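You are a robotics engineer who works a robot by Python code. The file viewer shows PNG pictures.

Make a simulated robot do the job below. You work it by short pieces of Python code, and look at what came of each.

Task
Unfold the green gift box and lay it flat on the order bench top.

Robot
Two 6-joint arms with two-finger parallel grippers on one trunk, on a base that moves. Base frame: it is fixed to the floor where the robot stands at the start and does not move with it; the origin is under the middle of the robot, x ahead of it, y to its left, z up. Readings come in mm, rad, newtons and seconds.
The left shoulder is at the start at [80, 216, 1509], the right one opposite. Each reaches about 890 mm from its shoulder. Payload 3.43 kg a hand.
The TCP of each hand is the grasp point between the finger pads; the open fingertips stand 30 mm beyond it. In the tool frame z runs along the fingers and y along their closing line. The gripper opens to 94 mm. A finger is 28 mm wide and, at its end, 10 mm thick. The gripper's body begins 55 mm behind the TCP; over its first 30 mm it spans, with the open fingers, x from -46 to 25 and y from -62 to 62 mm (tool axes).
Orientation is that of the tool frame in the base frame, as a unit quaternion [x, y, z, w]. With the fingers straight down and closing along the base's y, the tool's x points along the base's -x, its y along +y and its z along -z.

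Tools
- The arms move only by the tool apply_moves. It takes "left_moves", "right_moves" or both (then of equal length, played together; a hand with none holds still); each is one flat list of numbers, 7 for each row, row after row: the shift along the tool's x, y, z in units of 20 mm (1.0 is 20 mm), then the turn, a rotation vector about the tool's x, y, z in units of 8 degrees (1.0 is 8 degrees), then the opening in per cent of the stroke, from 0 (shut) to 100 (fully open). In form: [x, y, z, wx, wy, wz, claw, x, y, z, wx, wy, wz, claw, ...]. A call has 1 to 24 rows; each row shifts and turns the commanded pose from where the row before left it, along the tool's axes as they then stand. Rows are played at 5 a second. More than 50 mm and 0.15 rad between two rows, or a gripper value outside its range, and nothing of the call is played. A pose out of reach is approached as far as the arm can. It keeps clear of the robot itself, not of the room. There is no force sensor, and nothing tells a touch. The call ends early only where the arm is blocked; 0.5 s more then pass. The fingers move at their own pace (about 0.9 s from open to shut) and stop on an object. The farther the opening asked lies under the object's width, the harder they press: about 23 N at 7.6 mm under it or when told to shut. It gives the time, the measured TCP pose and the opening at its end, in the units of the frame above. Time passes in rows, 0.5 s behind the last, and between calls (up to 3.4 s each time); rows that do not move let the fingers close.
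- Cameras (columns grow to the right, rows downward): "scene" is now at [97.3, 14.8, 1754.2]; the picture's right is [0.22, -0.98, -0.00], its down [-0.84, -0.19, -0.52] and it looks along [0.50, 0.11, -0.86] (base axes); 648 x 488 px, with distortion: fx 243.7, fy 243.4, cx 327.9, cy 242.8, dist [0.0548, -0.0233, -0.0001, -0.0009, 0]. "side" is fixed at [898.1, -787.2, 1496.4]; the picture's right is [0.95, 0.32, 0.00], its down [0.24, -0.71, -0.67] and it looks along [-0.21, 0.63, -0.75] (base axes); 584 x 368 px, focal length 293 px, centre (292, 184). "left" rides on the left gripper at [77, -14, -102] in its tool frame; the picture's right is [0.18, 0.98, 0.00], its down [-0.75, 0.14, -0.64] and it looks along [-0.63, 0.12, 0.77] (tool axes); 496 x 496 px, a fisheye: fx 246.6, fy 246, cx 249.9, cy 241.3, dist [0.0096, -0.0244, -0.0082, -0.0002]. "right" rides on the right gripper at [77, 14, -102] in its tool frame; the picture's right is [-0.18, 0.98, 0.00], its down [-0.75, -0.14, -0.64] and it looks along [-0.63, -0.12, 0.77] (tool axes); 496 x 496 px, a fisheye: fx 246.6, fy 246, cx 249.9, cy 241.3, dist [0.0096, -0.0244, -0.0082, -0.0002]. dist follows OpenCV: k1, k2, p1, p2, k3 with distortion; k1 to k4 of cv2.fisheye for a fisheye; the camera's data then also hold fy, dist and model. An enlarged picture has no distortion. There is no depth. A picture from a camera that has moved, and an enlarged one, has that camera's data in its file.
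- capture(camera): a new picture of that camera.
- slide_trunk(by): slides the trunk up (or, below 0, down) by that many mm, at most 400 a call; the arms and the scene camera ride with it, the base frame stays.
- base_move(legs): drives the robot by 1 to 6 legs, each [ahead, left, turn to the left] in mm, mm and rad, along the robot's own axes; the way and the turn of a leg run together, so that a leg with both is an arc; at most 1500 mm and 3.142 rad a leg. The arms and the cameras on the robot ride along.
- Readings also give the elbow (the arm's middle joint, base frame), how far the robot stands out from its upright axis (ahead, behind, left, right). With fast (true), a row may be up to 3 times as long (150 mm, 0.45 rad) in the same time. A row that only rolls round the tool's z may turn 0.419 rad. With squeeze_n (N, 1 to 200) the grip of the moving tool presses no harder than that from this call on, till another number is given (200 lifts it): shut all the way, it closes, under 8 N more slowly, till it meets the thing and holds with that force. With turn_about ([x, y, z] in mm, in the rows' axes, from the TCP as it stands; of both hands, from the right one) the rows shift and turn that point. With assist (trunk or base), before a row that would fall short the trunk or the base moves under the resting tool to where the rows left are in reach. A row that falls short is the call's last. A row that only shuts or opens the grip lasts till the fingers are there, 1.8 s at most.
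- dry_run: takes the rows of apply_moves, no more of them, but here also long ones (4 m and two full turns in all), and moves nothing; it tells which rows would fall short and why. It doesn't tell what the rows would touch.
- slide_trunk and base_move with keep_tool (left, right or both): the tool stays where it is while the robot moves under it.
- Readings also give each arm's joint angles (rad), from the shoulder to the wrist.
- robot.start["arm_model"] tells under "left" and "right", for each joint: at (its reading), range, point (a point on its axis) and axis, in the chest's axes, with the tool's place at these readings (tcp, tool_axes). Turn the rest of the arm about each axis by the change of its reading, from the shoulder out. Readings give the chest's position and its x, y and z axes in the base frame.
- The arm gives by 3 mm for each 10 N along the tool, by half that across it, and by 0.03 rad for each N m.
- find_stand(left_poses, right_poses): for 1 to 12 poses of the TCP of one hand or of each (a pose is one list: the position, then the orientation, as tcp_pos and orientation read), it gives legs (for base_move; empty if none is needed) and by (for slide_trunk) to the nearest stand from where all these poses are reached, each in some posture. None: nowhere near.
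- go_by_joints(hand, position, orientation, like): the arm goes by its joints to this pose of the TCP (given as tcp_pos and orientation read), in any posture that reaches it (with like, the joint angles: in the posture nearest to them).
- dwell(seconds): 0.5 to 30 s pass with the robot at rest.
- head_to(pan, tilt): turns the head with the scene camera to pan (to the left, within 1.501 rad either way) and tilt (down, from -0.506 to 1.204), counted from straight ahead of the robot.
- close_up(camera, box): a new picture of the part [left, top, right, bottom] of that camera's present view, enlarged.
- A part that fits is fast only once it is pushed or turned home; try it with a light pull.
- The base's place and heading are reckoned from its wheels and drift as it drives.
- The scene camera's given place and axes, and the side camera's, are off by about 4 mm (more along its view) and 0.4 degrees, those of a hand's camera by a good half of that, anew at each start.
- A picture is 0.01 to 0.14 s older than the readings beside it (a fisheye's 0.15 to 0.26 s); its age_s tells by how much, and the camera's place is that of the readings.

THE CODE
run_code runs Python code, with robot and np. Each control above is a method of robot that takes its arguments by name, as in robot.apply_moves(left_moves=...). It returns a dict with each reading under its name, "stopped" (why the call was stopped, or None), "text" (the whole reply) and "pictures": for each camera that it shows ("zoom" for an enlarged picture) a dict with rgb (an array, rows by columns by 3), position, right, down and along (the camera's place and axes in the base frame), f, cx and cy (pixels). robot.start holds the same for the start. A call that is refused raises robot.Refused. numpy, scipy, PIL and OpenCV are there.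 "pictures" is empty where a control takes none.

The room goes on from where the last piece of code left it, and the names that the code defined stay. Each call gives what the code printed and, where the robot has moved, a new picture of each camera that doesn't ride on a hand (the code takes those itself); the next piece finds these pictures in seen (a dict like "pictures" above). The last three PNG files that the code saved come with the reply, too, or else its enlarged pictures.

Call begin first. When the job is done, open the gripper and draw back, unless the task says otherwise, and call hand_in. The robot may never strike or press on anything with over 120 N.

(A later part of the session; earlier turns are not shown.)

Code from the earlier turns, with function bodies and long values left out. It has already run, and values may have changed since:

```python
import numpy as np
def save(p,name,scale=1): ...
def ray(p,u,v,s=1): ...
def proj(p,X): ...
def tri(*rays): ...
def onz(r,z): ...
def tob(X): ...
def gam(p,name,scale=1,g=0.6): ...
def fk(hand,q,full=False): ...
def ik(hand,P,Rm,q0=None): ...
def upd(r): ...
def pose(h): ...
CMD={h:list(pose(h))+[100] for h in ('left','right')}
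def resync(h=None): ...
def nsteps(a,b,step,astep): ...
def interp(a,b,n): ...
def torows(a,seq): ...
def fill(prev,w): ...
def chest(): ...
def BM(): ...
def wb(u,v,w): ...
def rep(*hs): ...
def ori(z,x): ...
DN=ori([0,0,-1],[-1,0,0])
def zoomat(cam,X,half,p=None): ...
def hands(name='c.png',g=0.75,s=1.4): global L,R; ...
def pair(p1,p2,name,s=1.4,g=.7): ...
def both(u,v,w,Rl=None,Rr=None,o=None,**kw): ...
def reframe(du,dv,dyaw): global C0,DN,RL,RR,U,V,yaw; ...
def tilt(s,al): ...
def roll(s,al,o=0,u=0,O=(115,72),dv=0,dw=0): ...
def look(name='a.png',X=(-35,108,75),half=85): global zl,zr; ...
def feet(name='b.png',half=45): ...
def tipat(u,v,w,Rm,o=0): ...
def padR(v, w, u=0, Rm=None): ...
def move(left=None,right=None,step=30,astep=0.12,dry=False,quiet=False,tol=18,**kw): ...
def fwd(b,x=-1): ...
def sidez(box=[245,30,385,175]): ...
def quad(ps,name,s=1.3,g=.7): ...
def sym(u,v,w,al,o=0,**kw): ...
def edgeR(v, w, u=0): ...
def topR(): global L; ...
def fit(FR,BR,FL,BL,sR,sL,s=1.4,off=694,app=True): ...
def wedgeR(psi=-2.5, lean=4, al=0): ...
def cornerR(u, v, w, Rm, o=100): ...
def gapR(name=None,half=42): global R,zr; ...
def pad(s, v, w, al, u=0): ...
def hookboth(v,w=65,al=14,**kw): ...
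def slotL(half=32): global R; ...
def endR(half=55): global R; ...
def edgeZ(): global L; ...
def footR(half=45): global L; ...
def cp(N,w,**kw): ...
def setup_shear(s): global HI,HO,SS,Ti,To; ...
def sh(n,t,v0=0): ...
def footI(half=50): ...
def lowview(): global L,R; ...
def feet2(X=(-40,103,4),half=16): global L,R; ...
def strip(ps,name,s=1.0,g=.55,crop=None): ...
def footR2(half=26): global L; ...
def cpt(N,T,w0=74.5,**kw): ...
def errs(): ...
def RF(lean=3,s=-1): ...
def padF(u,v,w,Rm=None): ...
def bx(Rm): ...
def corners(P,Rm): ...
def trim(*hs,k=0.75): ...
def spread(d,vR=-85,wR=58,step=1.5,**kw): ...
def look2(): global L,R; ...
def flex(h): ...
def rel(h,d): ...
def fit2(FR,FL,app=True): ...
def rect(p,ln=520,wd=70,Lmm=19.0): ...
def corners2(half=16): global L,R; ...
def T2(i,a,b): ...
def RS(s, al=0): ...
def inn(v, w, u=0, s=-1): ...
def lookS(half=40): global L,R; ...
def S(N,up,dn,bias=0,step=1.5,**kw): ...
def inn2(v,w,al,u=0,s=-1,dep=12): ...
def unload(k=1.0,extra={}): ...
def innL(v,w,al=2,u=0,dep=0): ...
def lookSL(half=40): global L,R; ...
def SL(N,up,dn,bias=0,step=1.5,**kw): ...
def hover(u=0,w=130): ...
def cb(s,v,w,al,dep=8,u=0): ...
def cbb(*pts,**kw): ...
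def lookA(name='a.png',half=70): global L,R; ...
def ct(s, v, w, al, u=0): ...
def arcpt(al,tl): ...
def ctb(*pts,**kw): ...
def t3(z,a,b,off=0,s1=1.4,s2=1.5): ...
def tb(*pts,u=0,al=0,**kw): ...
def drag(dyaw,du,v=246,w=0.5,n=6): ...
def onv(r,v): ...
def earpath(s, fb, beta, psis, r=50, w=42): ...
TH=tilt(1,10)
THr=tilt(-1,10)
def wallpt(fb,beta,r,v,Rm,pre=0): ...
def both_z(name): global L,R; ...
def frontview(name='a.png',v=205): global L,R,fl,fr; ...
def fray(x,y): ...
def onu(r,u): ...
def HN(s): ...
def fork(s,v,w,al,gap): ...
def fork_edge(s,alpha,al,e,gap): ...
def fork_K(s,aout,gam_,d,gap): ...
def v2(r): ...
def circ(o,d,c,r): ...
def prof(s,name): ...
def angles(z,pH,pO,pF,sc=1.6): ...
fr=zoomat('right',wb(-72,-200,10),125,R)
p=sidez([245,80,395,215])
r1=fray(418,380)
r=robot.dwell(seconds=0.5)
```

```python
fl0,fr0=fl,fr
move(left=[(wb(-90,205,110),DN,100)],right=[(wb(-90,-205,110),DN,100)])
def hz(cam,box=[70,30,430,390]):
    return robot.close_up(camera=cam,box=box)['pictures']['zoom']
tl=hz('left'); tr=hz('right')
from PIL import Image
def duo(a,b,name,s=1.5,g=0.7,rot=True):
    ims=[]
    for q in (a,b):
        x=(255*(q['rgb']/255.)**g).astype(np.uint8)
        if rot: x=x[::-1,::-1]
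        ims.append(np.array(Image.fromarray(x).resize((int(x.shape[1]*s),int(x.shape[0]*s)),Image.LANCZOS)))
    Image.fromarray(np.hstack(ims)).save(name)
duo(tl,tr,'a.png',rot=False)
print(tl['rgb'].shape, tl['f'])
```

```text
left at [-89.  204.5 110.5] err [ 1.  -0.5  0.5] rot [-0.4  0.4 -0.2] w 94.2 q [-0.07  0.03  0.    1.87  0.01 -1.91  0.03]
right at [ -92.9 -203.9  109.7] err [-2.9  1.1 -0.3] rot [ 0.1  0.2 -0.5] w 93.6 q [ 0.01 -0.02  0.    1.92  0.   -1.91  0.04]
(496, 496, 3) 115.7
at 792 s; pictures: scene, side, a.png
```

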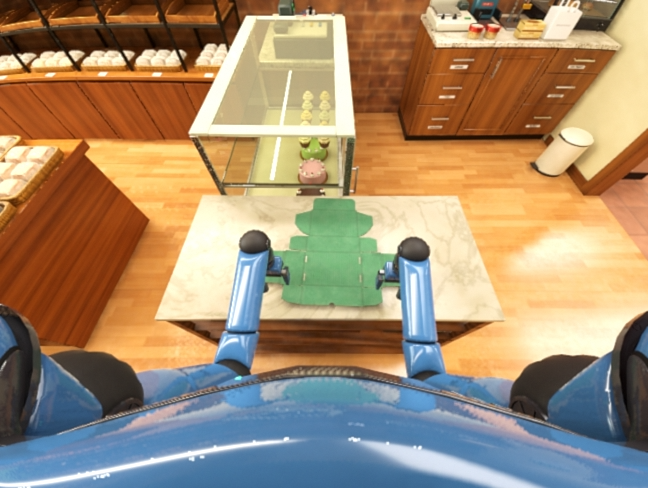

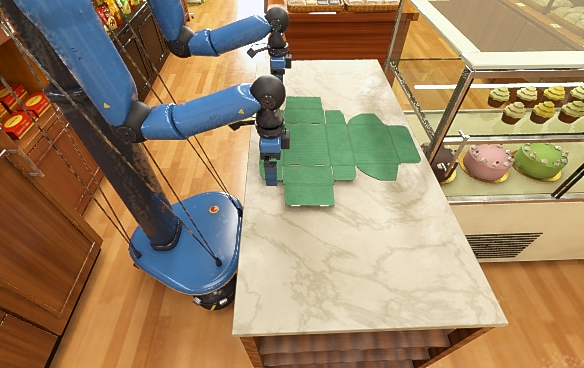

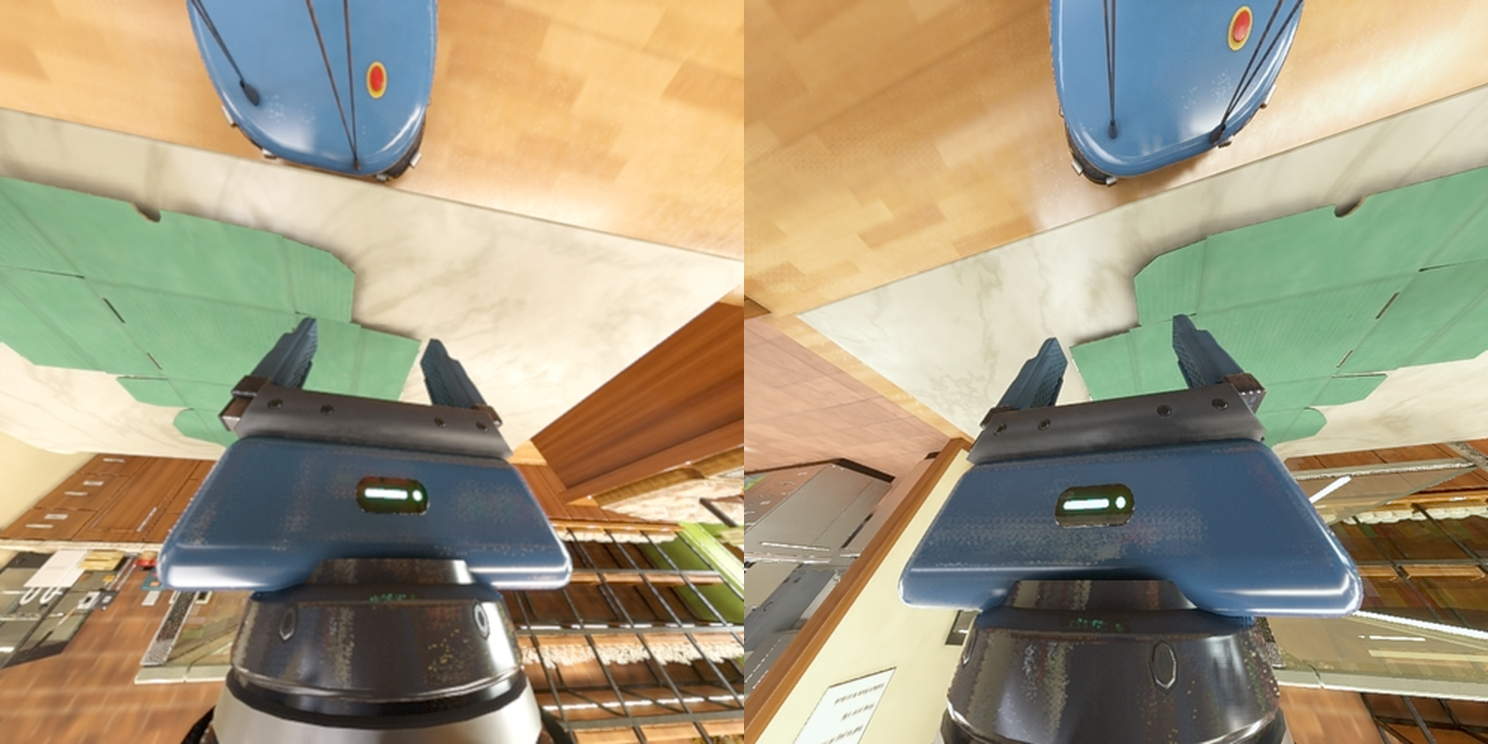

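```python
def zat(cam,X,half):
    z=zoomat(cam,X,half)
    return z
tl=zoomat('left',wb(-100,170,10),85); tr=zoomat('right',wb(-100,-170,10),85)
print(type(tl), tl['rgb'].shape, tl['f'])
duo(tl,tr,'a.png',rot=False)
```

```text
<class 'dict'> (496, 496, 3) 495.9
at 792 s; pictures: a.png
```

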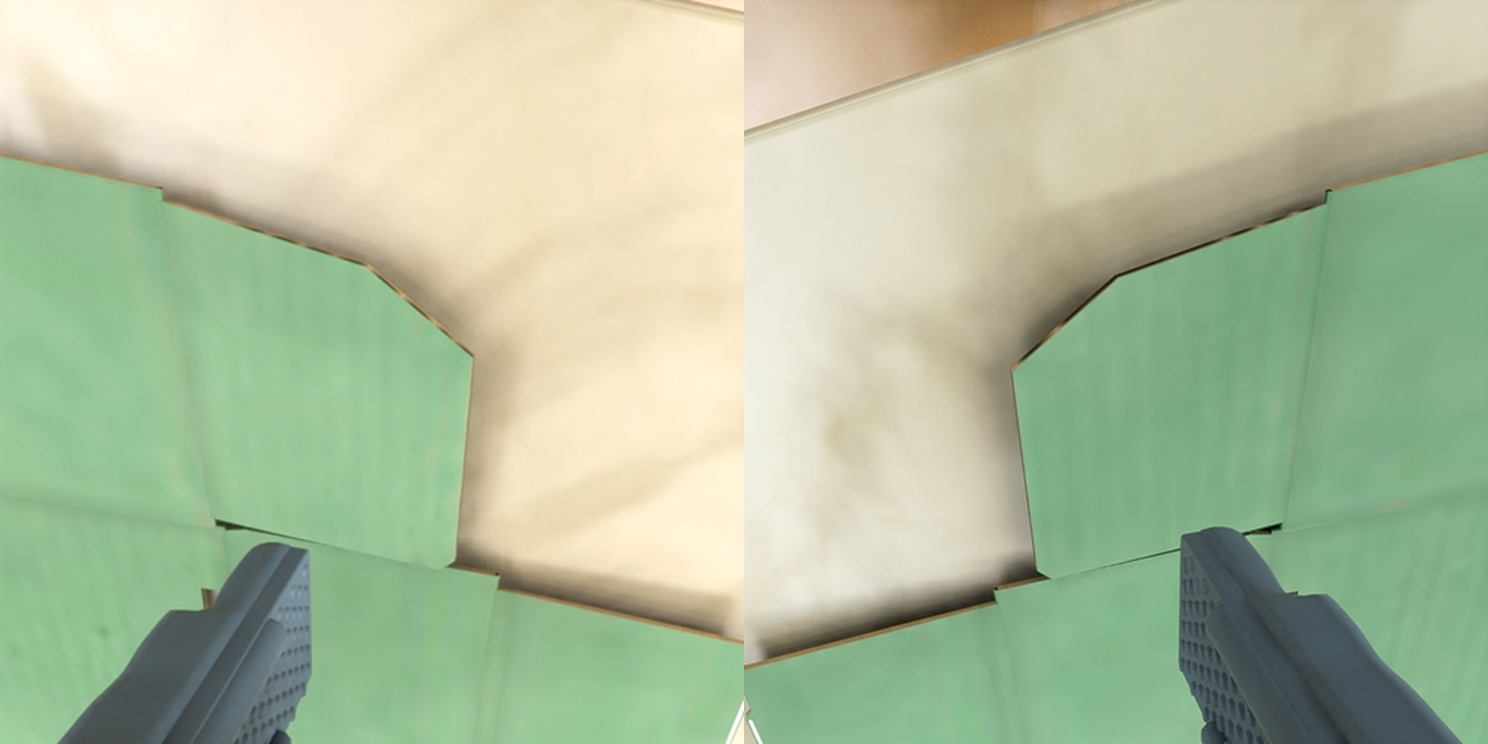

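```python
def tray(x,y):
    return ray(tl,x,y,1.5) if x<744 else ray(tr,x-744,y,1.5)
for nm,(a,b),(c,d) in [('L ear tip',(418,379),(472,356)),('L ear chamf',(528,452),(367,266)),('L floor corner',(604,325),(216,522)),('L outer wall corner',(383,276),(498,576)),
   ('R ear tip',(1076,374),(1013,371)),('R ear chamf',(970,443),(1116,277)),('R floor corner',(884,324),(1281,526)),('R outer wall corner',(1103,270),(994,592)),('R ear root',(750,528),(1326,205))]:
    t=tri(fray(a,b),tray(c,d)); print(nm,t[1], tob(t[0]))
```

```text
L ear tip [0. 0.] [-131.   180.    22.3]
L ear chamf [0.1 0.1] [-143.6  156.1   21. ]
L floor corner [0.3 0.3] [-74.7 114.2   7.8]
L outer wall corner [0.2 0.2] [-75.3 193.1  12.1]
R ear tip [0.1 0.1] [-127.6 -180.2   18.5]
R ear chamf [0.1 0.1] [-141.5 -156.1   19.3]
R floor corner [0.3 0.3] [ -71.2 -110.9    5.5]
R outer wall corner [0.4 0.4] [ -68.8 -192.3    9.1]
R ear root [0.1 0.1] [-145.1 -111.4   14.3]
at 792 s; pictures: none, as the robot has not moved
```

```python
for x,y in [(744,22),(665,2),(746,139),(1130,4),(746,129),(1100,3)]:
    print((x,y), tob(onz(tray(min(x,743) if x==744 else x,y),843)))
print(np.round(bx(DN),2), np.round(bx(TH),2), np.round(bx(THr),2))
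print(tipat(40,160,0.5,DN), tob(tipat(40,160,0.5,DN)[0]))
import dis
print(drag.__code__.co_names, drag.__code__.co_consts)
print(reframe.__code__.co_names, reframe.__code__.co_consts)
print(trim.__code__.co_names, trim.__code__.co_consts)
move(left=[tipat(40,165,40,DN),tipat(40,165,0.5,DN),tipat(-130,165,0.5,DN),tipat(-230,165,30,DN),tipat(-230,165,-15,DN)],right=[tipat(40,-165,40,DN),tipat(40,-165,0.5,DN),tipat(-130,-165,0.5,DN),tipat(-230,-165,30,DN),tipat(-230,-165,-15,DN)],dry=True)
```

```text
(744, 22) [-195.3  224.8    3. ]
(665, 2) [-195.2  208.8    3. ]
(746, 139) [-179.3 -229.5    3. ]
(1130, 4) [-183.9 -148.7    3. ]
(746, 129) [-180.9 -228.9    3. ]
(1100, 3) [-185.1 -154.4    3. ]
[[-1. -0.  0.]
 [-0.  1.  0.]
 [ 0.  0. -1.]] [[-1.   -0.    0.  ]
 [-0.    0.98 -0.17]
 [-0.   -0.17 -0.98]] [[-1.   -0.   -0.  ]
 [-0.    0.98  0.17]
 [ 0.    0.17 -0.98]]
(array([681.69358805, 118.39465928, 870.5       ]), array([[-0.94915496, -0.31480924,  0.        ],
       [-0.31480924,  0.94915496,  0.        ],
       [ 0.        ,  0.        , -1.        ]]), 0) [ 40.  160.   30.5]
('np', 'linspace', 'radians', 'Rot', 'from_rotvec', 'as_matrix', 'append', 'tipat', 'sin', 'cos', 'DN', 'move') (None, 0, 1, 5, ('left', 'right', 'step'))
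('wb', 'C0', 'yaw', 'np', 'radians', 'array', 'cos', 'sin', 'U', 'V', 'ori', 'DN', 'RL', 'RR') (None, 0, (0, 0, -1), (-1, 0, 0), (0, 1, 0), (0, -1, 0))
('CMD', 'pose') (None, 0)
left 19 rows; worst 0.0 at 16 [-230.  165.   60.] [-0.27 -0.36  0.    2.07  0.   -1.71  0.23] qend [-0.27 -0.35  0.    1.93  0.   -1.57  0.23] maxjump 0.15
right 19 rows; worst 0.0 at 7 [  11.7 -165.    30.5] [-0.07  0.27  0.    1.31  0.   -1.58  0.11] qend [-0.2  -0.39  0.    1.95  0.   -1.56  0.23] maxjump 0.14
at 792 s; pictures: none, as the robot has not moved
```

```python
move(left=[tipat(35,160,40,DN)],right=[tipat(35,-160,40,DN)])
move(left=[tipat(35,160,14,DN)],right=[tipat(35,-160,14,DN)],quiet=True)
move(left=[tipat(35,160,0.5,DN)],right=[tipat(35,-160,0.5,DN)],step=4)
p0=sidez([225,80,395,215]); 
move(left=[tipat(-68,160,0.5,DN)],right=[tipat(-62,-160,0.5,DN)],step=6)
p=sidez([225,80,395,215]); gam(p,'b.png',2,0.8)
hands()
```

```text
left at [ 37.8 158.7  70. ] err [ 2.8 -1.3  0. ] rot [-0.4  0.4 -0.2] w 0.0 q [-0.15  0.38  0.    1.27  0.01 -1.66  0.12]
right at [  33.5 -161.1   67.8] err [-1.5 -1.1 -2.2] rot [-0.1  0.2 -0.6] w 0.0 q [-0.08  0.33  0.    1.35 -0.   -1.68  0.12]
left at [ 35.9 157.7  34. ] err [ 0.9 -2.3  3.5] rot [-0.3  0.2 -0.2] w 0.0 q [-0.15  0.4   0.    1.13  0.01 -1.53  0.12]
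right at [  33.5 -161.4   34.1] err [-1.5 -1.4  3.6] rot [-0.1  0.  -0.6] w 0.0 q [-0.08  0.34  0.    1.22 -0.   -1.56  0.12]
left at [-65.4 159.6  32.9] err [ 2.6 -0.4  2.4] rot [-0.3  0.1 -0.2] w 0.0 q [-0.18  0.09  0.    1.56  0.   -1.65  0.15]
right at [ -63.  -159.5   33.1] err [-1.   0.5  2.6] rot [-0.1 -0.1 -0.6] w 0.0 q [-0.11  0.05  0.    1.6  -0.   -1.65  0.15]
at 800 s; pictures: scene, side, b.png, c.png
```

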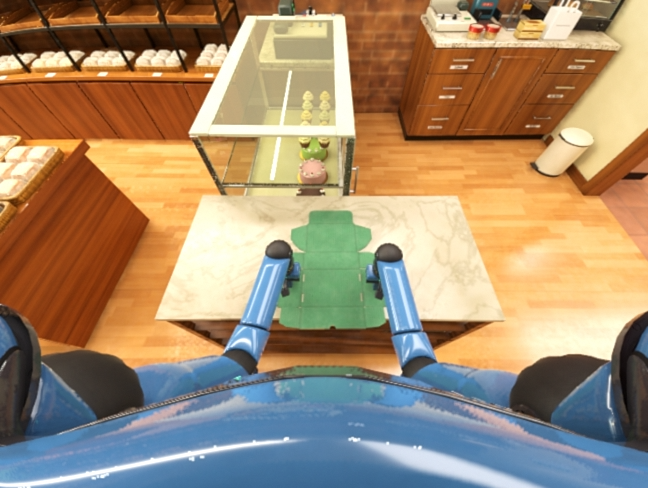

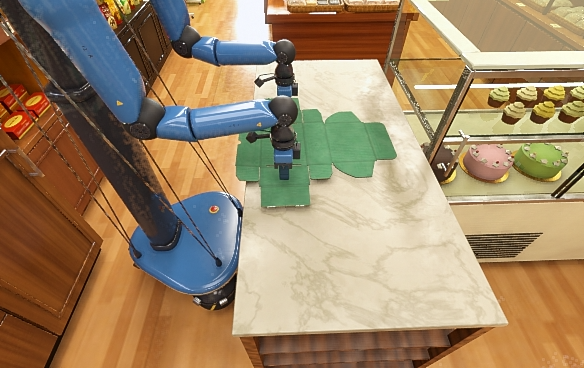

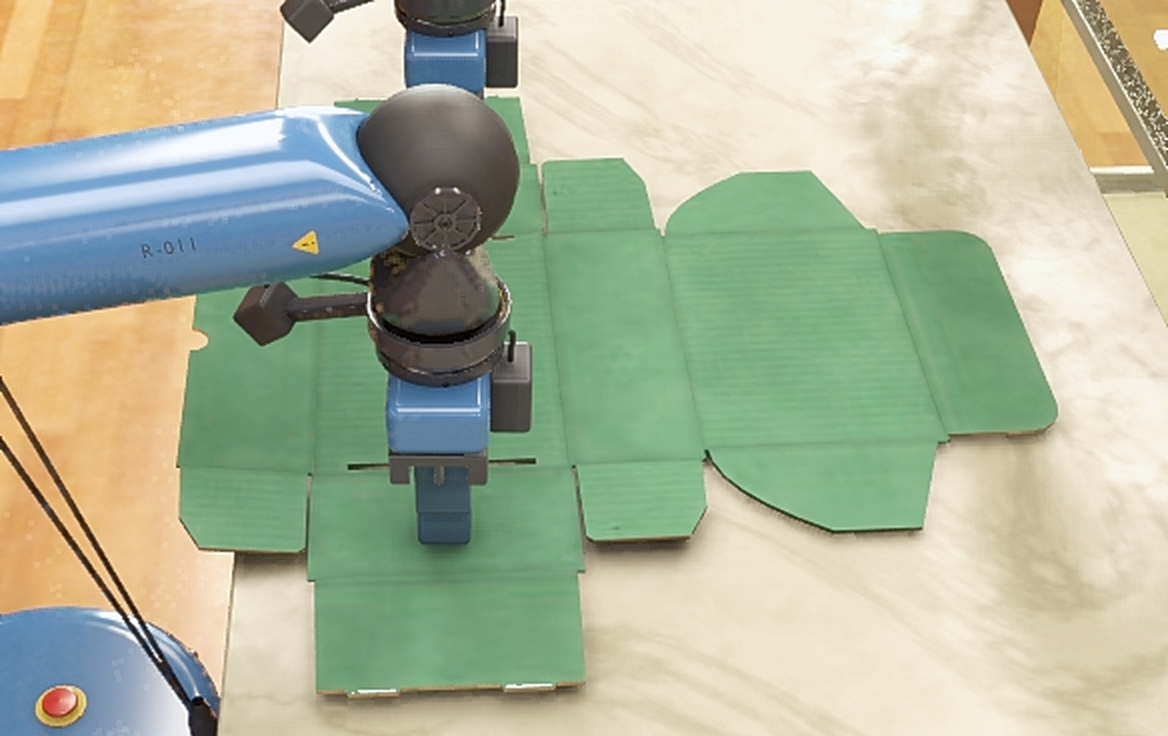

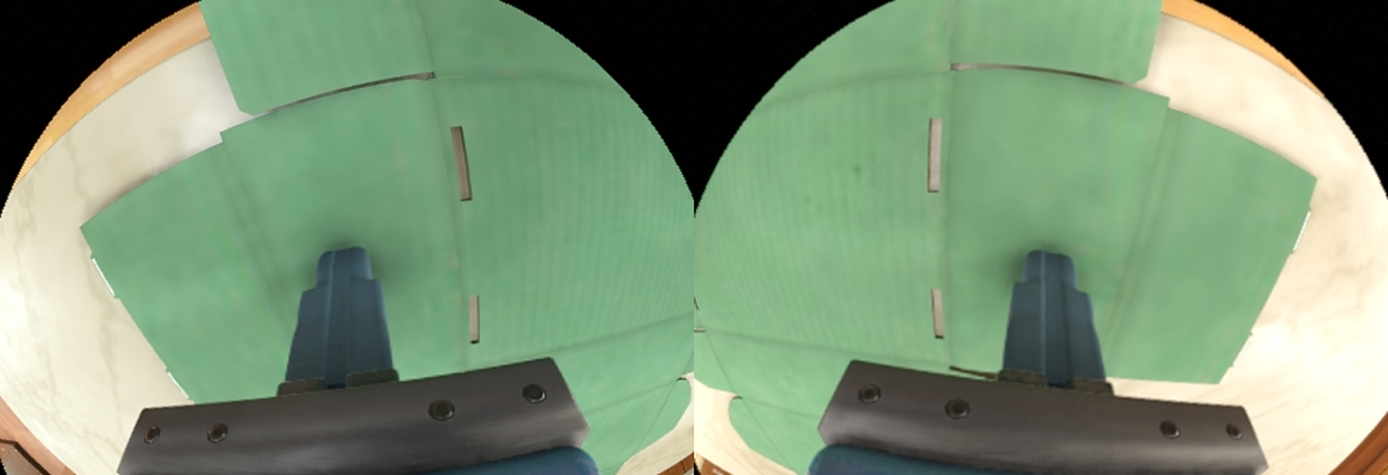

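```python
move(left=[tipat(-129,160,0.5,DN)],right=[tipat(-124,-160,0.5,DN)],step=5)
p=sidez([205,80,375,215]); gam(p,'b.png',2,0.8)
tl=zoomat('left',wb(-190,190,3),45); tr=zoomat('right',wb(-185,-190,3),45)
duo(tl,tr,'a.png',rot=False)
```

```text
left at [-127.9  158.3   32.9] err [ 1.1 -1.7  2.4] rot [-0.3  0.1 -0.2] w 0.0 q [-0.21 -0.08  0.    1.75  0.   -1.67  0.18]
right at [-125.3 -160.8   33.6] err [-1.3 -0.8  3.1] rot [-0.1 -0.1 -0.6] w 0.0 q [-0.14 -0.12  0.    1.79 -0.   -1.66  0.18]
at 803 s; pictures: scene, side, b.png, a.png
```

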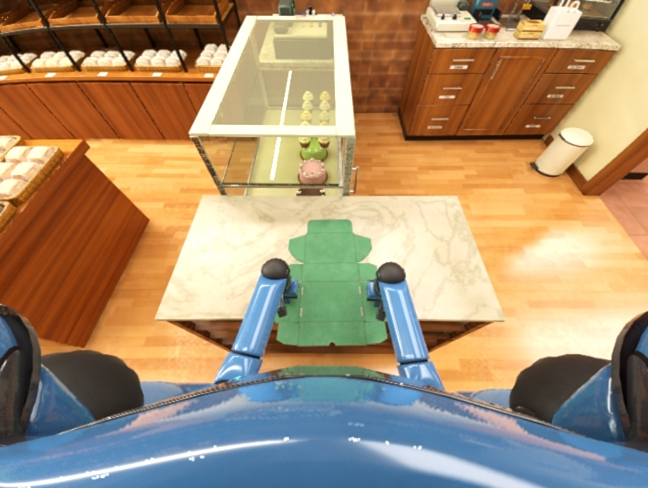

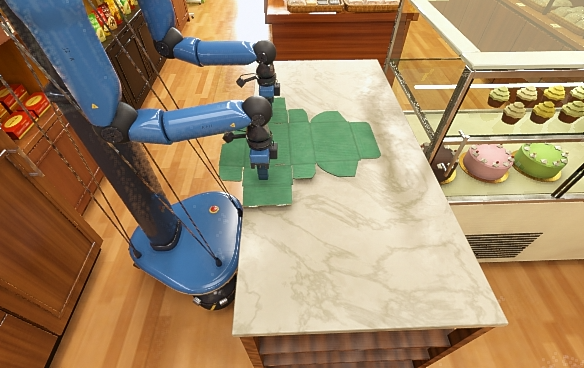

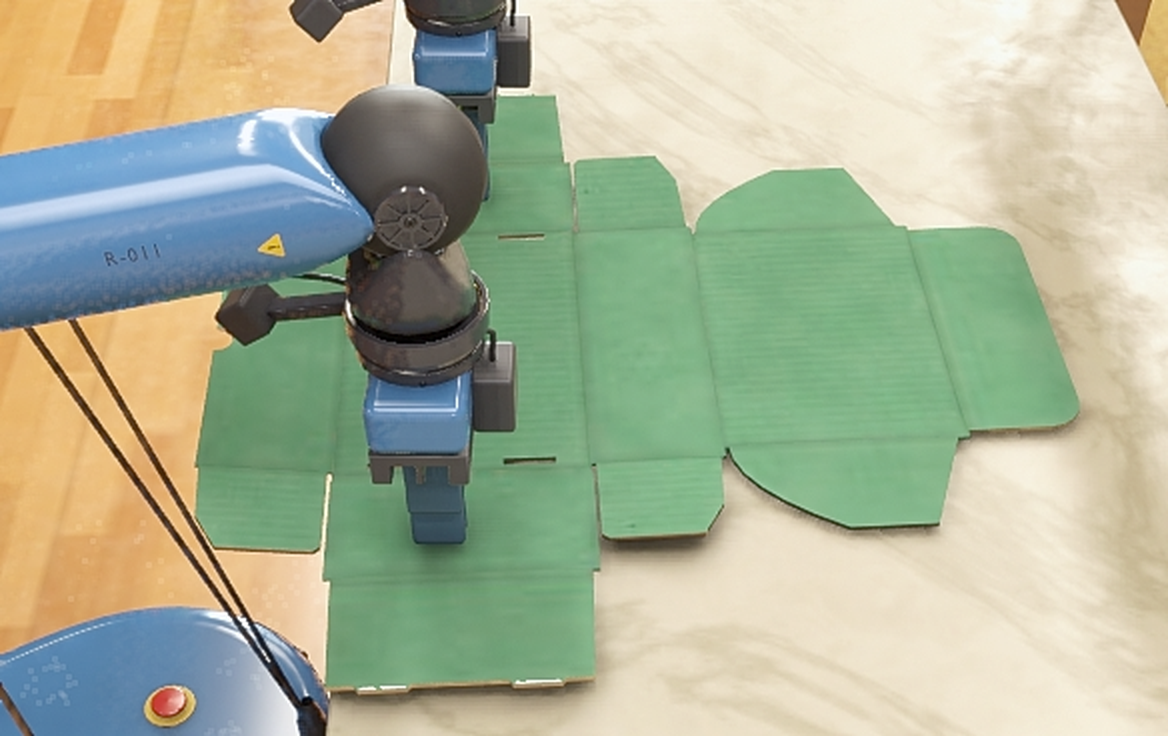

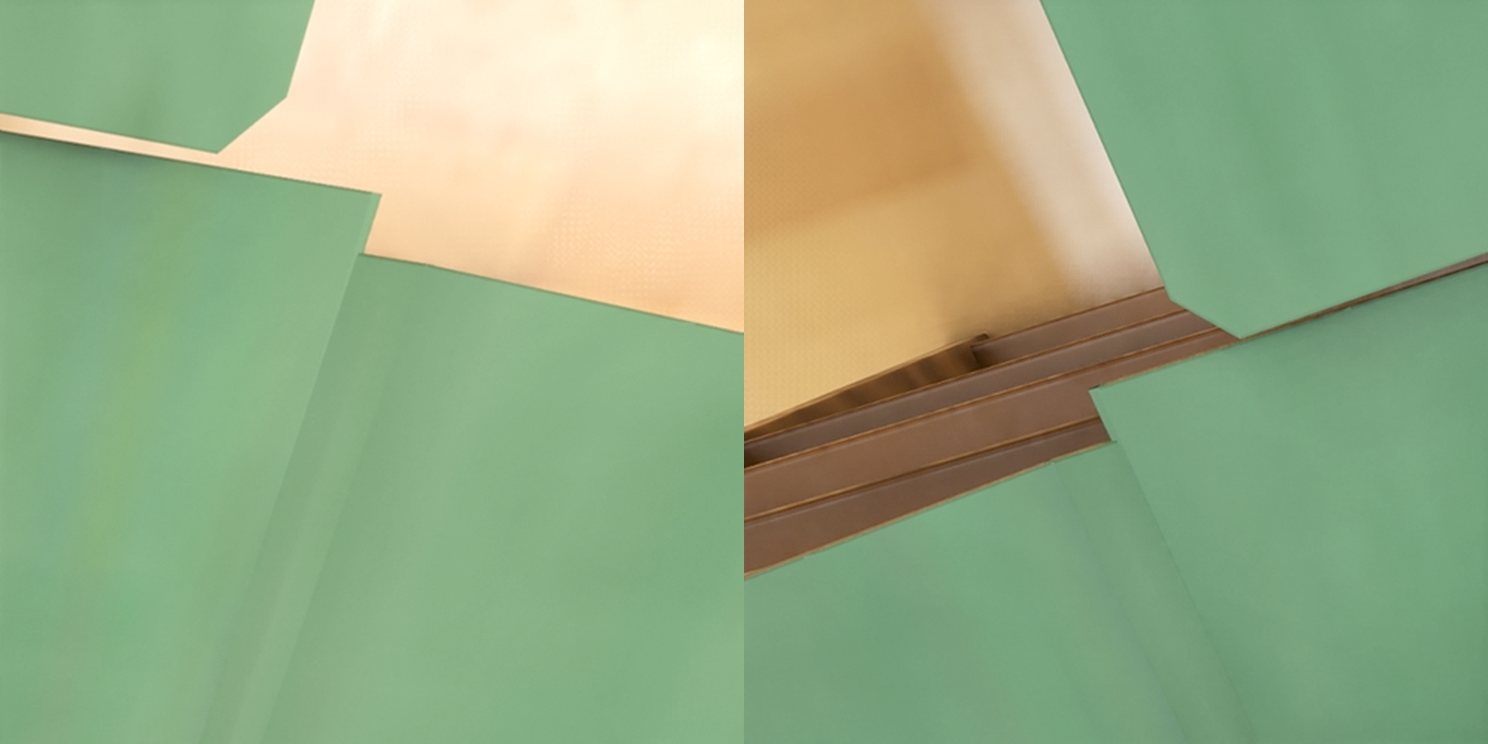

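```python
a=tob(onz(tray(381,195),845)); b=tob(onz(tray(1089,390),844)); print(a,b)
print(tob(onz(tray(217,153),852)), tob(onz(tray(1240,339),851)))
dy=np.degrees(np.arctan2(b[0]-a[0],a[1]-b[1])); print('yaw',dy)
print('centre', (a+b)/2+np.array([72,0,0]))
```

```text
[-208.7  187.6    5. ] [-190.6 -195.4    4. ]
[-208.6  171.6   12. ] [-192.3 -178.8   11. ]
yaw 2.705698701114984
centre [-127.65   -3.9     4.5 ]
at 803 s; pictures: none, as the robot has not moved
```

```python
reframe(-127.6,-3.9,2.7); print(np.round(bx(DN),3)); rep()
# left to the floor, right keeps holding
PL=tob(pose('left')[0]); PR=tob(pose('right')[0])
move(left=[tipat(PL[0],PL[1],25,DN),tipat(-10,95,25,DN),tipat(-10,95,10,DN)])
move(left=[tipat(-10,95,-0.5,DN)],step=4)
move(right=[tipat(PR[0],PR[1],35,DN),tipat(-133,-80,35,DN),tipat(-133,-80,20,DN)])
trim('right'); rep()
p=sidez([205,120,305,215]); gam(p,'b.png',2,0.8); hands()
```

```text
[[-1. -0.  0.]
 [-0.  1.  0.]
 [ 0.  0. -1.]]
left at [  7.4 162.   32.9] err [ 1.  -1.8  2.4] rot [-0.3  0.1 -0.2] w 0.0 q [-0.21 -0.08  0.    1.75  0.   -1.67  0.18]
right at [  -5.1 -156.8   33.6] err [-1.3 -0.7  3.1] rot [-0.1 -0.1 -0.6] w 0.0 q [-0.14 -0.12  0.    1.79 -0.   -1.66  0.18]
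left at [-9.1 93.4 41.7] err [ 0.9 -1.6  1.7] rot [-0.3  0.1 -0.3] w 0.0 q [-0.43 -0.07  0.    1.76  0.   -1.69  0.44]
left at [-9.3 94.1 33. ] err [ 0.7 -0.9  3.5] rot [-0.4 -0.  -0.3] w 0.0 q [-0.42 -0.06  0.    1.73  0.   -1.66  0.43]
right at [-134.3  -77.2   51.2] err [-1.3  2.8  1.2] rot [ 0.1  0.1 -0.3] w 0.0 q [-0.58 -0.39  0.    2.06  0.   -1.67  0.58]
left at [-9.3 94.  33. ] err [ 0.7 -1.   3.5] rot [-0.4 -0.  -0.3] w 0.0 q [-0.42 -0.07  0.    1.73  0.   -1.66  0.43]
right at [-134.3  -77.2   51.2] err [-0.3  0.7  0.3] rot [ 0.1  0.1 -0.3] w 0.0 q [-0.58 -0.39  0.    2.06  0.   -1.67  0.58]
at 808 s; pictures: scene, side, b.png, c.png
```

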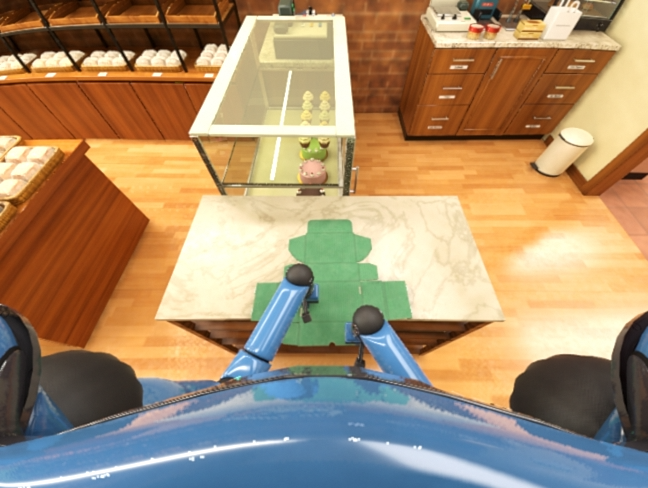

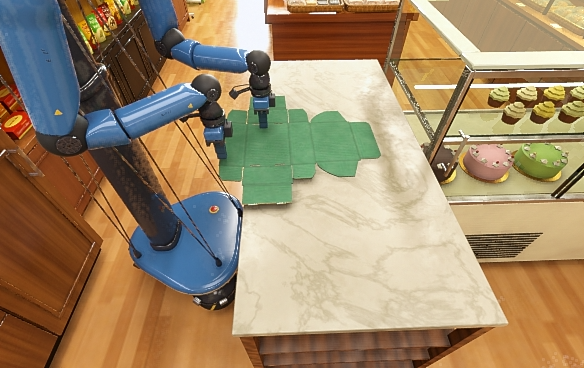

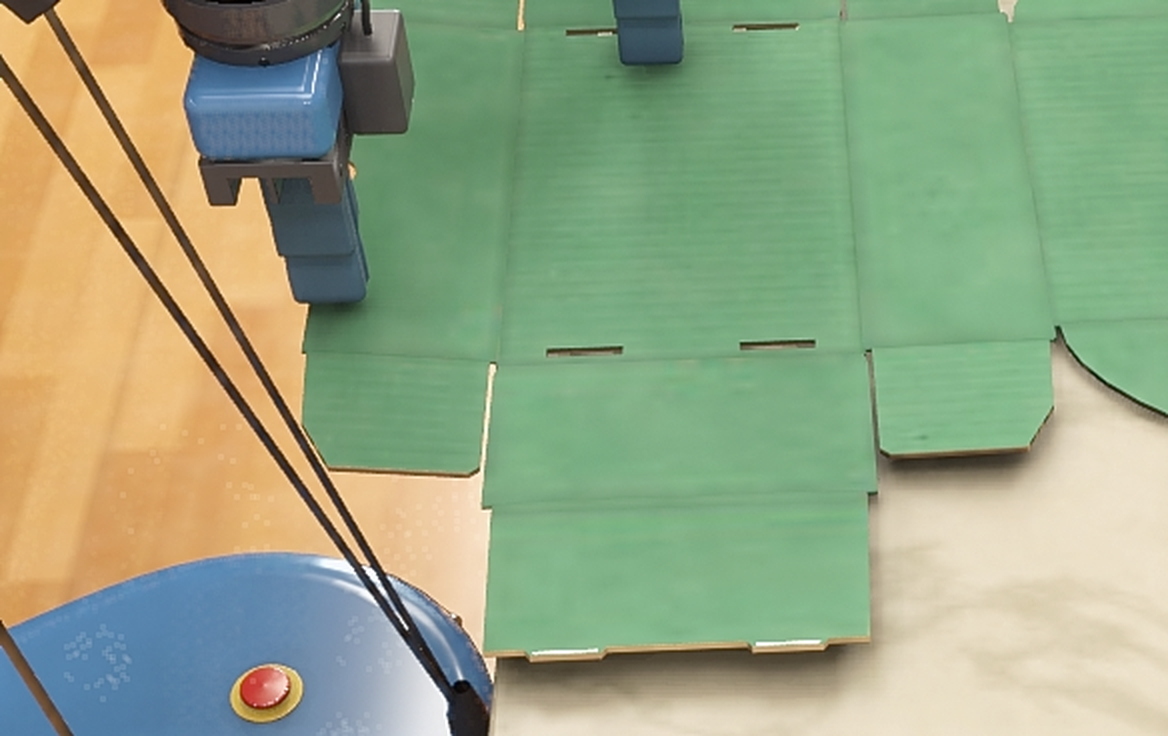

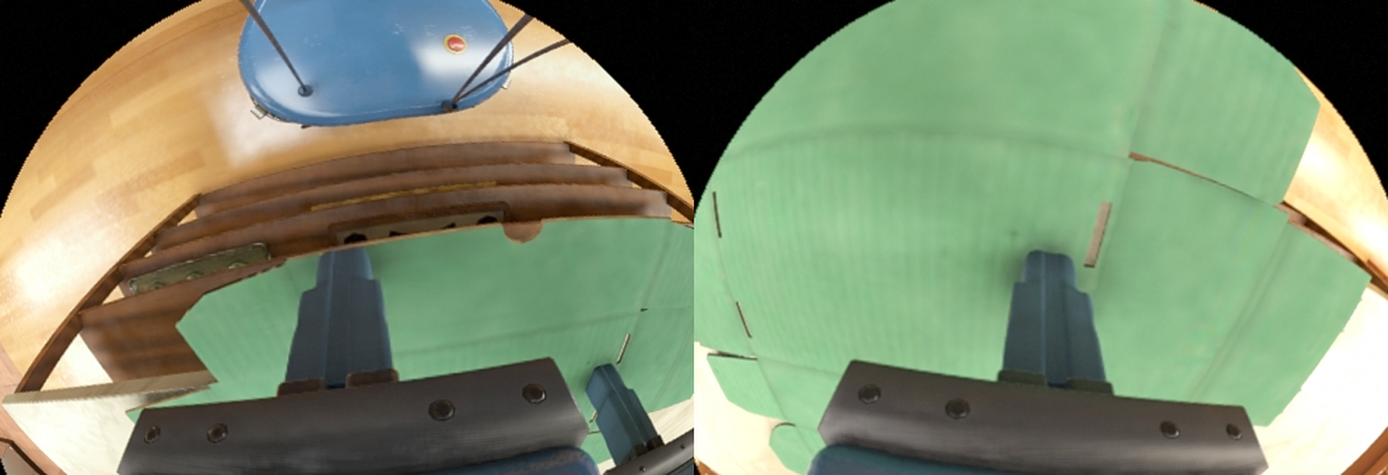

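```python
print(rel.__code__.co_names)
def cur(h): return tob(pose(h)[0])-np.array([0,0,30])
def rmove(h,d,step=3,**kw):
    P,R=CMD[h][0],CMD[h][1]
    move(**{h:[(P+ (wb(*d)-wb(0,0,0)),R,CMD[h][2])]},step=step,**kw)
print(CMD['right'])
zs0=sidez([215,160,255,190])
rmove('right',(0,0,-23.7))
zs1=sidez([215,160,255,190]); rep()
upd(robot.dwell(seconds=15))
rmove('right',(0,0,23.7))
zs2=sidez([215,160,255,190])
def tri3(ps,name,g=0.8):
    Image.fromarray(np.hstack([(255*(q['rgb']/255.)**g).astype(np.uint8) for q in ps])).save(name)
tri3([zs0,zs1,zs2],'b.png')
```

```text
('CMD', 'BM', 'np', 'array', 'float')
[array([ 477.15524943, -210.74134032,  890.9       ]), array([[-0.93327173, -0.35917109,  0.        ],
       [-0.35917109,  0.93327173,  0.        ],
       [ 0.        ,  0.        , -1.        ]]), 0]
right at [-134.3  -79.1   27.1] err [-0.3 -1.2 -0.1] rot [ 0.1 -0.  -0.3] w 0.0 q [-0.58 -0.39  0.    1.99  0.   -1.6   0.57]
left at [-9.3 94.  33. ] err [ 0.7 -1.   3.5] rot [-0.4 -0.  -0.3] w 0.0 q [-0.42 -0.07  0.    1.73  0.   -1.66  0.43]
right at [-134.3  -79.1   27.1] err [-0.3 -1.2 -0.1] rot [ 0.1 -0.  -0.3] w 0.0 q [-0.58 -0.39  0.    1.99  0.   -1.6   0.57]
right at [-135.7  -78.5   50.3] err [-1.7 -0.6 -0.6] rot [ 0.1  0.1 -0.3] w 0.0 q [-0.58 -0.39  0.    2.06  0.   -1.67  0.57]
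at 827 s; pictures: scene, side, b.png
```

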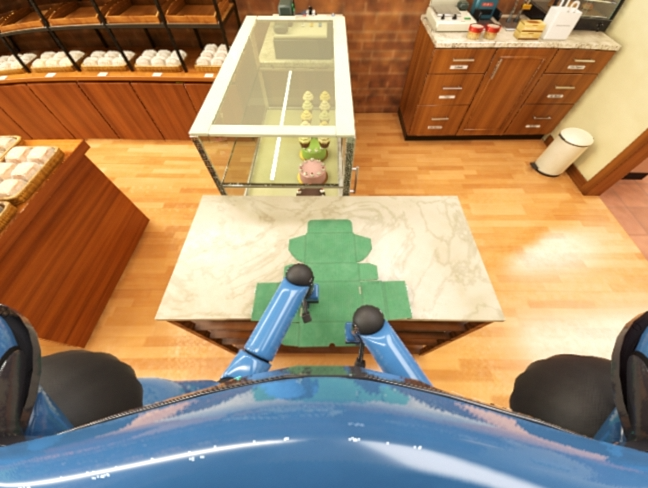

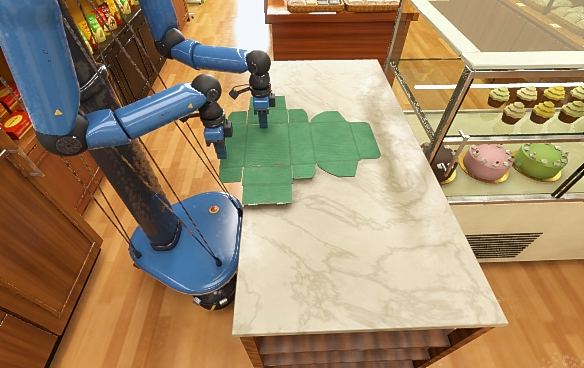

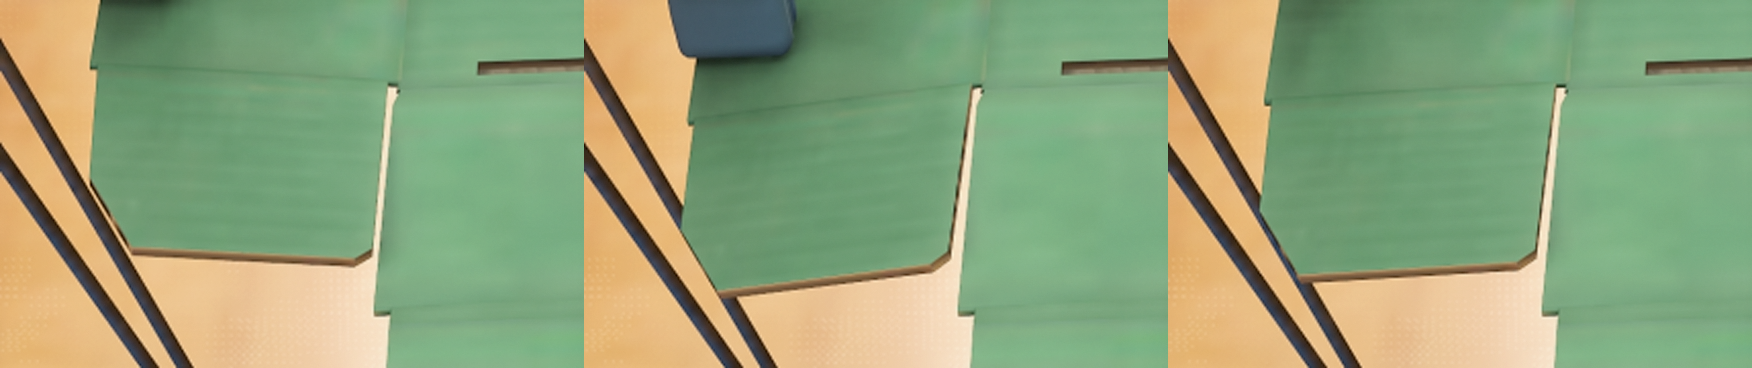

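```python
def onv_(q,x,y,v):
    o,d=ray(q,x,y,1); o2=tob(o); d2=tob(o+1000*d)-o2
    return o2+d2*(v-o2[1])/d2[1]
for nm,q,pts in [('before',zs0,[(92,68),(395,84),(133,248),(355,260)]),('pressed',zs1,[(689-584,124),(979-584,85),(722-584,292),(933-584,266)]),('after',zs2,[(1265-1168,104),(1563-1168,85),(1300-1168,276),(1520-1168,263)])]:
    A=onv_(q,*pts[0],-112);B=onv_(q,*pts[1],-112);C=onv_(q,*pts[2],-180);D=onv_(q,*pts[3],-180)
    print(nm,A,B,C,D, 'wall',np.degrees(np.arctan2(A[2]-B[2],B[0]-A[0])))
move(right=[tipat(-134,-80,28,DN),tipat(-100,-166,28,DN),tipat(-100,-166,20,DN)]); trim('right'); rep()
zs3=sidez([215,160,255,190]); tri3([zs2,zs3],'b.png'); hands()
```

```text
before [-149.07113682 -112.           19.35688375] [ -74.09506803 -112.           10.67714002] [-129.6320432  -180.           25.43924392] [ -77.80013433 -180.           18.91455224] wall 6.603556714218613
pressed [-149.47710145 -112.           -0.69378261] [ -74.13076269 -112.           10.30832152] [-131.22813497 -180.            9.77792978] [ -79.54463885 -180.           16.88506057] wall -8.307640814591378
after [-150.25607787 -112.            6.49545782] [ -74.13076269 -112.           10.30832152] [-131.61323752 -180.           15.56391831] [ -78.72514567 -180.           17.89695204] wall -2.8673587642368816
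right at [-102.3 -166.4   48.6] err [-2.3 -0.4 -1.4] rot [ 0.2  0.2 -0.3] w 0.0 q [-0.14 -0.39  0.    2.06  0.   -1.67  0.13]
left at [-9.2 93.9 33. ] err [ 0.8 -1.1  3.5] rot [-0.4 -0.  -0.3] w 0.0 q [-0.42 -0.07  0.    1.73  0.   -1.66  0.43]
right at [-102.3 -166.4   48.6] err [-0.6 -0.1 -0.4] rot [ 0.2  0.2 -0.3] w 0.0 q [-0.14 -0.39  0.    2.06  0.   -1.67  0.13]
at 829 s; pictures: scene, side, b.png, c.png
```

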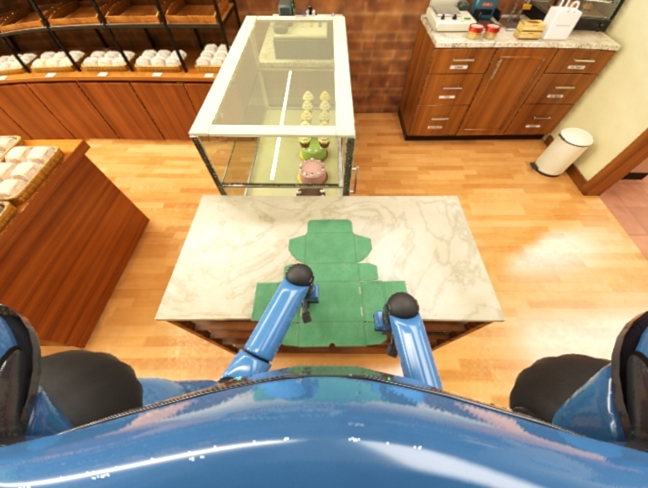

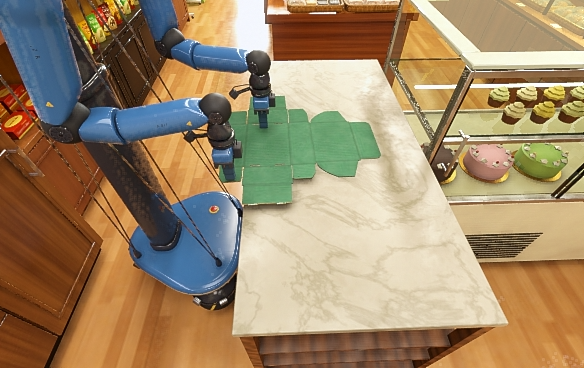

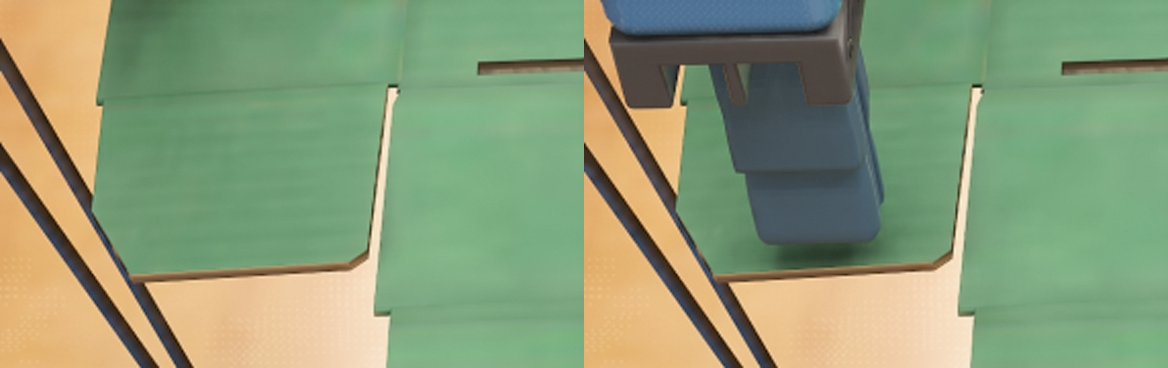

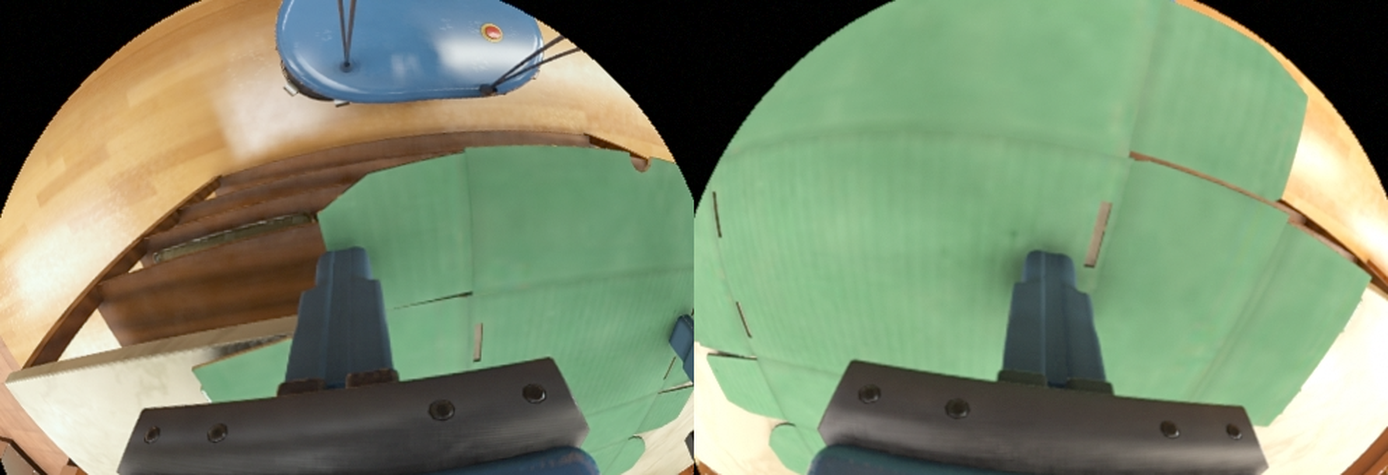

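```python
rmove('right',(0,0,-19.2))
zs1=sidez([215,160,255,190]); rep()
upd(robot.dwell(seconds=12))
rmove('right',(0,0,19.2))
zs2=sidez([215,160,255,190])
tri3([zs3,zs1,zs2],'b.png')
```

```text
right at [-100.1 -167.    30.5] err [ 1.7 -0.7  0.8] rot [ 0.1  0.1 -0.3] w 0.0 q [-0.14 -0.38  0.    2.    0.   -1.61  0.13]
left at [-9.2 93.9 33. ] err [ 0.8 -1.1  3.5] rot [-0.4 -0.  -0.3] w 0.0 q [-0.42 -0.07  0.    1.73  0.   -1.66  0.43]
right at [-100.1 -167.    30.5] err [ 1.7 -0.7  0.8] rot [ 0.1  0.1 -0.3] w 0.0 q [-0.14 -0.38  0.    2.    0.   -1.61  0.13]
right at [-100.6 -167.    48.8] err [ 1.1 -0.7 -0.2] rot [ 0.1  0.1 -0.3] w 0.0 q [-0.14 -0.38  0.    2.06  0.   -1.67  0.13]
at 844 s; pictures: scene, side, b.png
```

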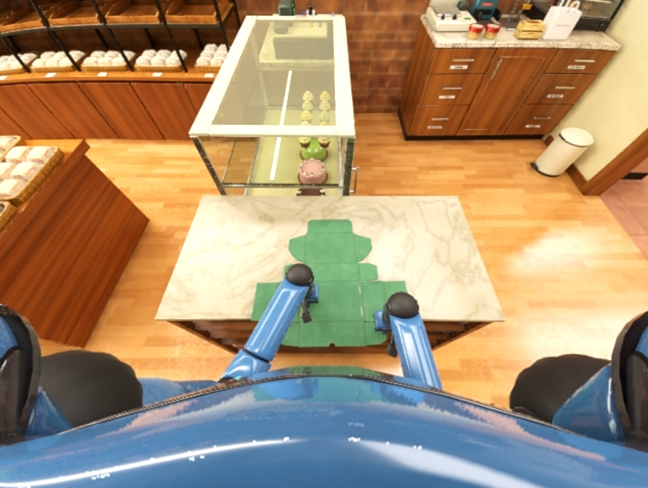

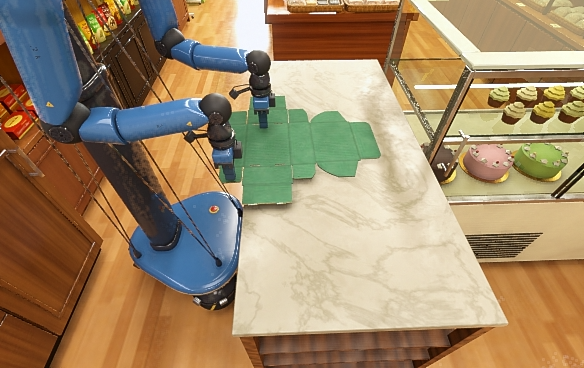

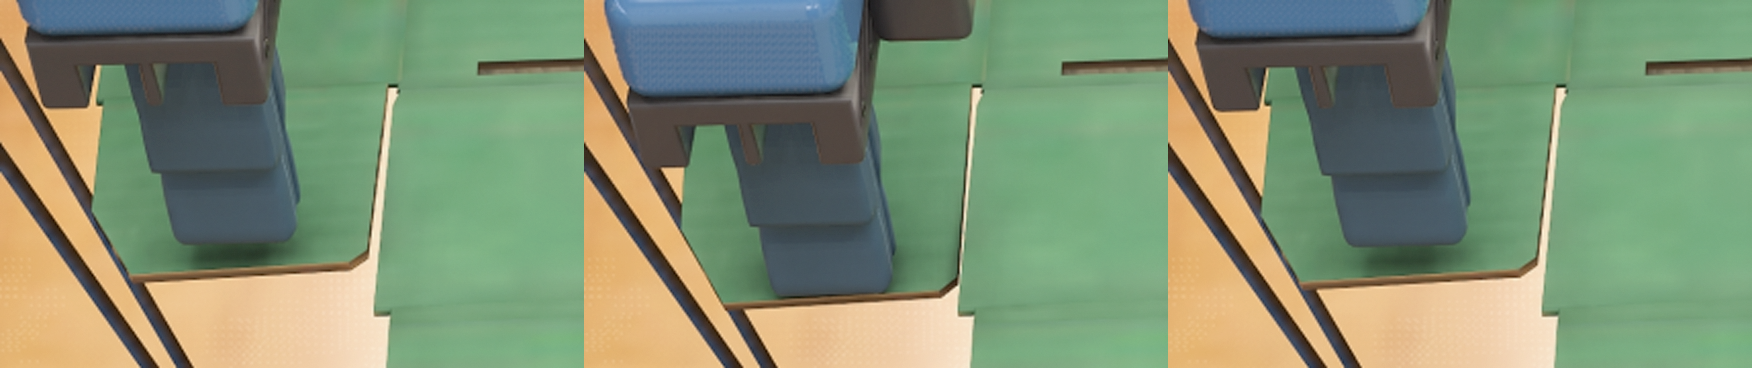

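```python
rmove('right',(0,0,-22.0))
zs1=sidez([215,160,255,190]); rep()
upd(robot.dwell(seconds=12))
rmove('right',(0,0,22.0))
zs2=sidez([215,160,255,190])
tri3([zs3,zs1,zs2],'b.png')
# swap
move(left=[tipat(-10,95,25,DN),tipat(-100,168,28,DN)])
move(right=[tipat(-100,-166,28,DN),tipat(-10,-95,25,DN),tipat(-10,-95,10,DN)])
move(right=[tipat(-10,-95,-0.5,DN)],step=4)
move(left=[tipat(-100,168,20,DN)]); trim('left'); rep()
hands()
```

```text
right at [-101.1 -167.7   26.8] err [ 0.6 -1.4 -0.2] rot [ 0.2  0.2 -0.3] w 0.0 q [-0.14 -0.38  0.    1.98  0.   -1.6   0.13]
left at [-9.1 93.9 33. ] err [ 0.9 -1.1  3.5] rot [-0.4 -0.  -0.3] w 0.0 q [-0.42 -0.07  0.    1.73  0.   -1.66  0.43]
right at [-101.1 -167.7   26.8] err [ 0.6 -1.4 -0.2] rot [ 0.2  0.2 -0.3] w 0.0 q [-0.14 -0.38  0.    1.98  0.   -1.6   0.13]
right at [-101.2 -165.8   49.4] err [0.5 0.5 0.4] rot [ 0.1  0.1 -0.3] w 0.0 q [-0.14 -0.39  0.    2.06  0.   -1.67  0.14]
left at [-100.   166.7   59.1] err [-0.  -1.3  1.1] rot [-0.5  0.1 -0.3] w 0.0 q [-0.3  -0.37  0.    2.08  0.01 -1.71  0.31]
right at [ -8.8 -96.4  39.1] err [ 1.2 -1.4 -0.9] rot [ 0.   0.1 -0.3] w 0.0 q [-0.32 -0.09  0.    1.78  0.   -1.69  0.32]
right at [ -8.5 -97.2  32.8] err [ 1.5 -2.2  3.3] rot [ 0.   0.  -0.3] w 0.0 q [-0.32 -0.09  0.    1.76  0.   -1.66  0.32]
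left at [-98.9 165.6  51.5] err [ 1.1 -2.4  1.5] rot [-0.2 -0.1 -0.3] w 0.0 q [-0.3  -0.37  0.    2.05  0.   -1.68  0.31]
left at [-98.9 165.6  51.5] err [ 0.3 -0.6  0.4] rot [-0.2 -0.1 -0.3] w 0.0 q [-0.3  -0.37  0.    2.05  0.   -1.68  0.31]
right at [ -8.5 -97.2  32.8] err [ 1.5 -2.2  3.3] rot [ 0.   0.1 -0.3] w 0.0 q [-0.32 -0.09  0.    1.76  0.   -1.67  0.32]
at 865 s; pictures: scene, side, b.png, c.png
```

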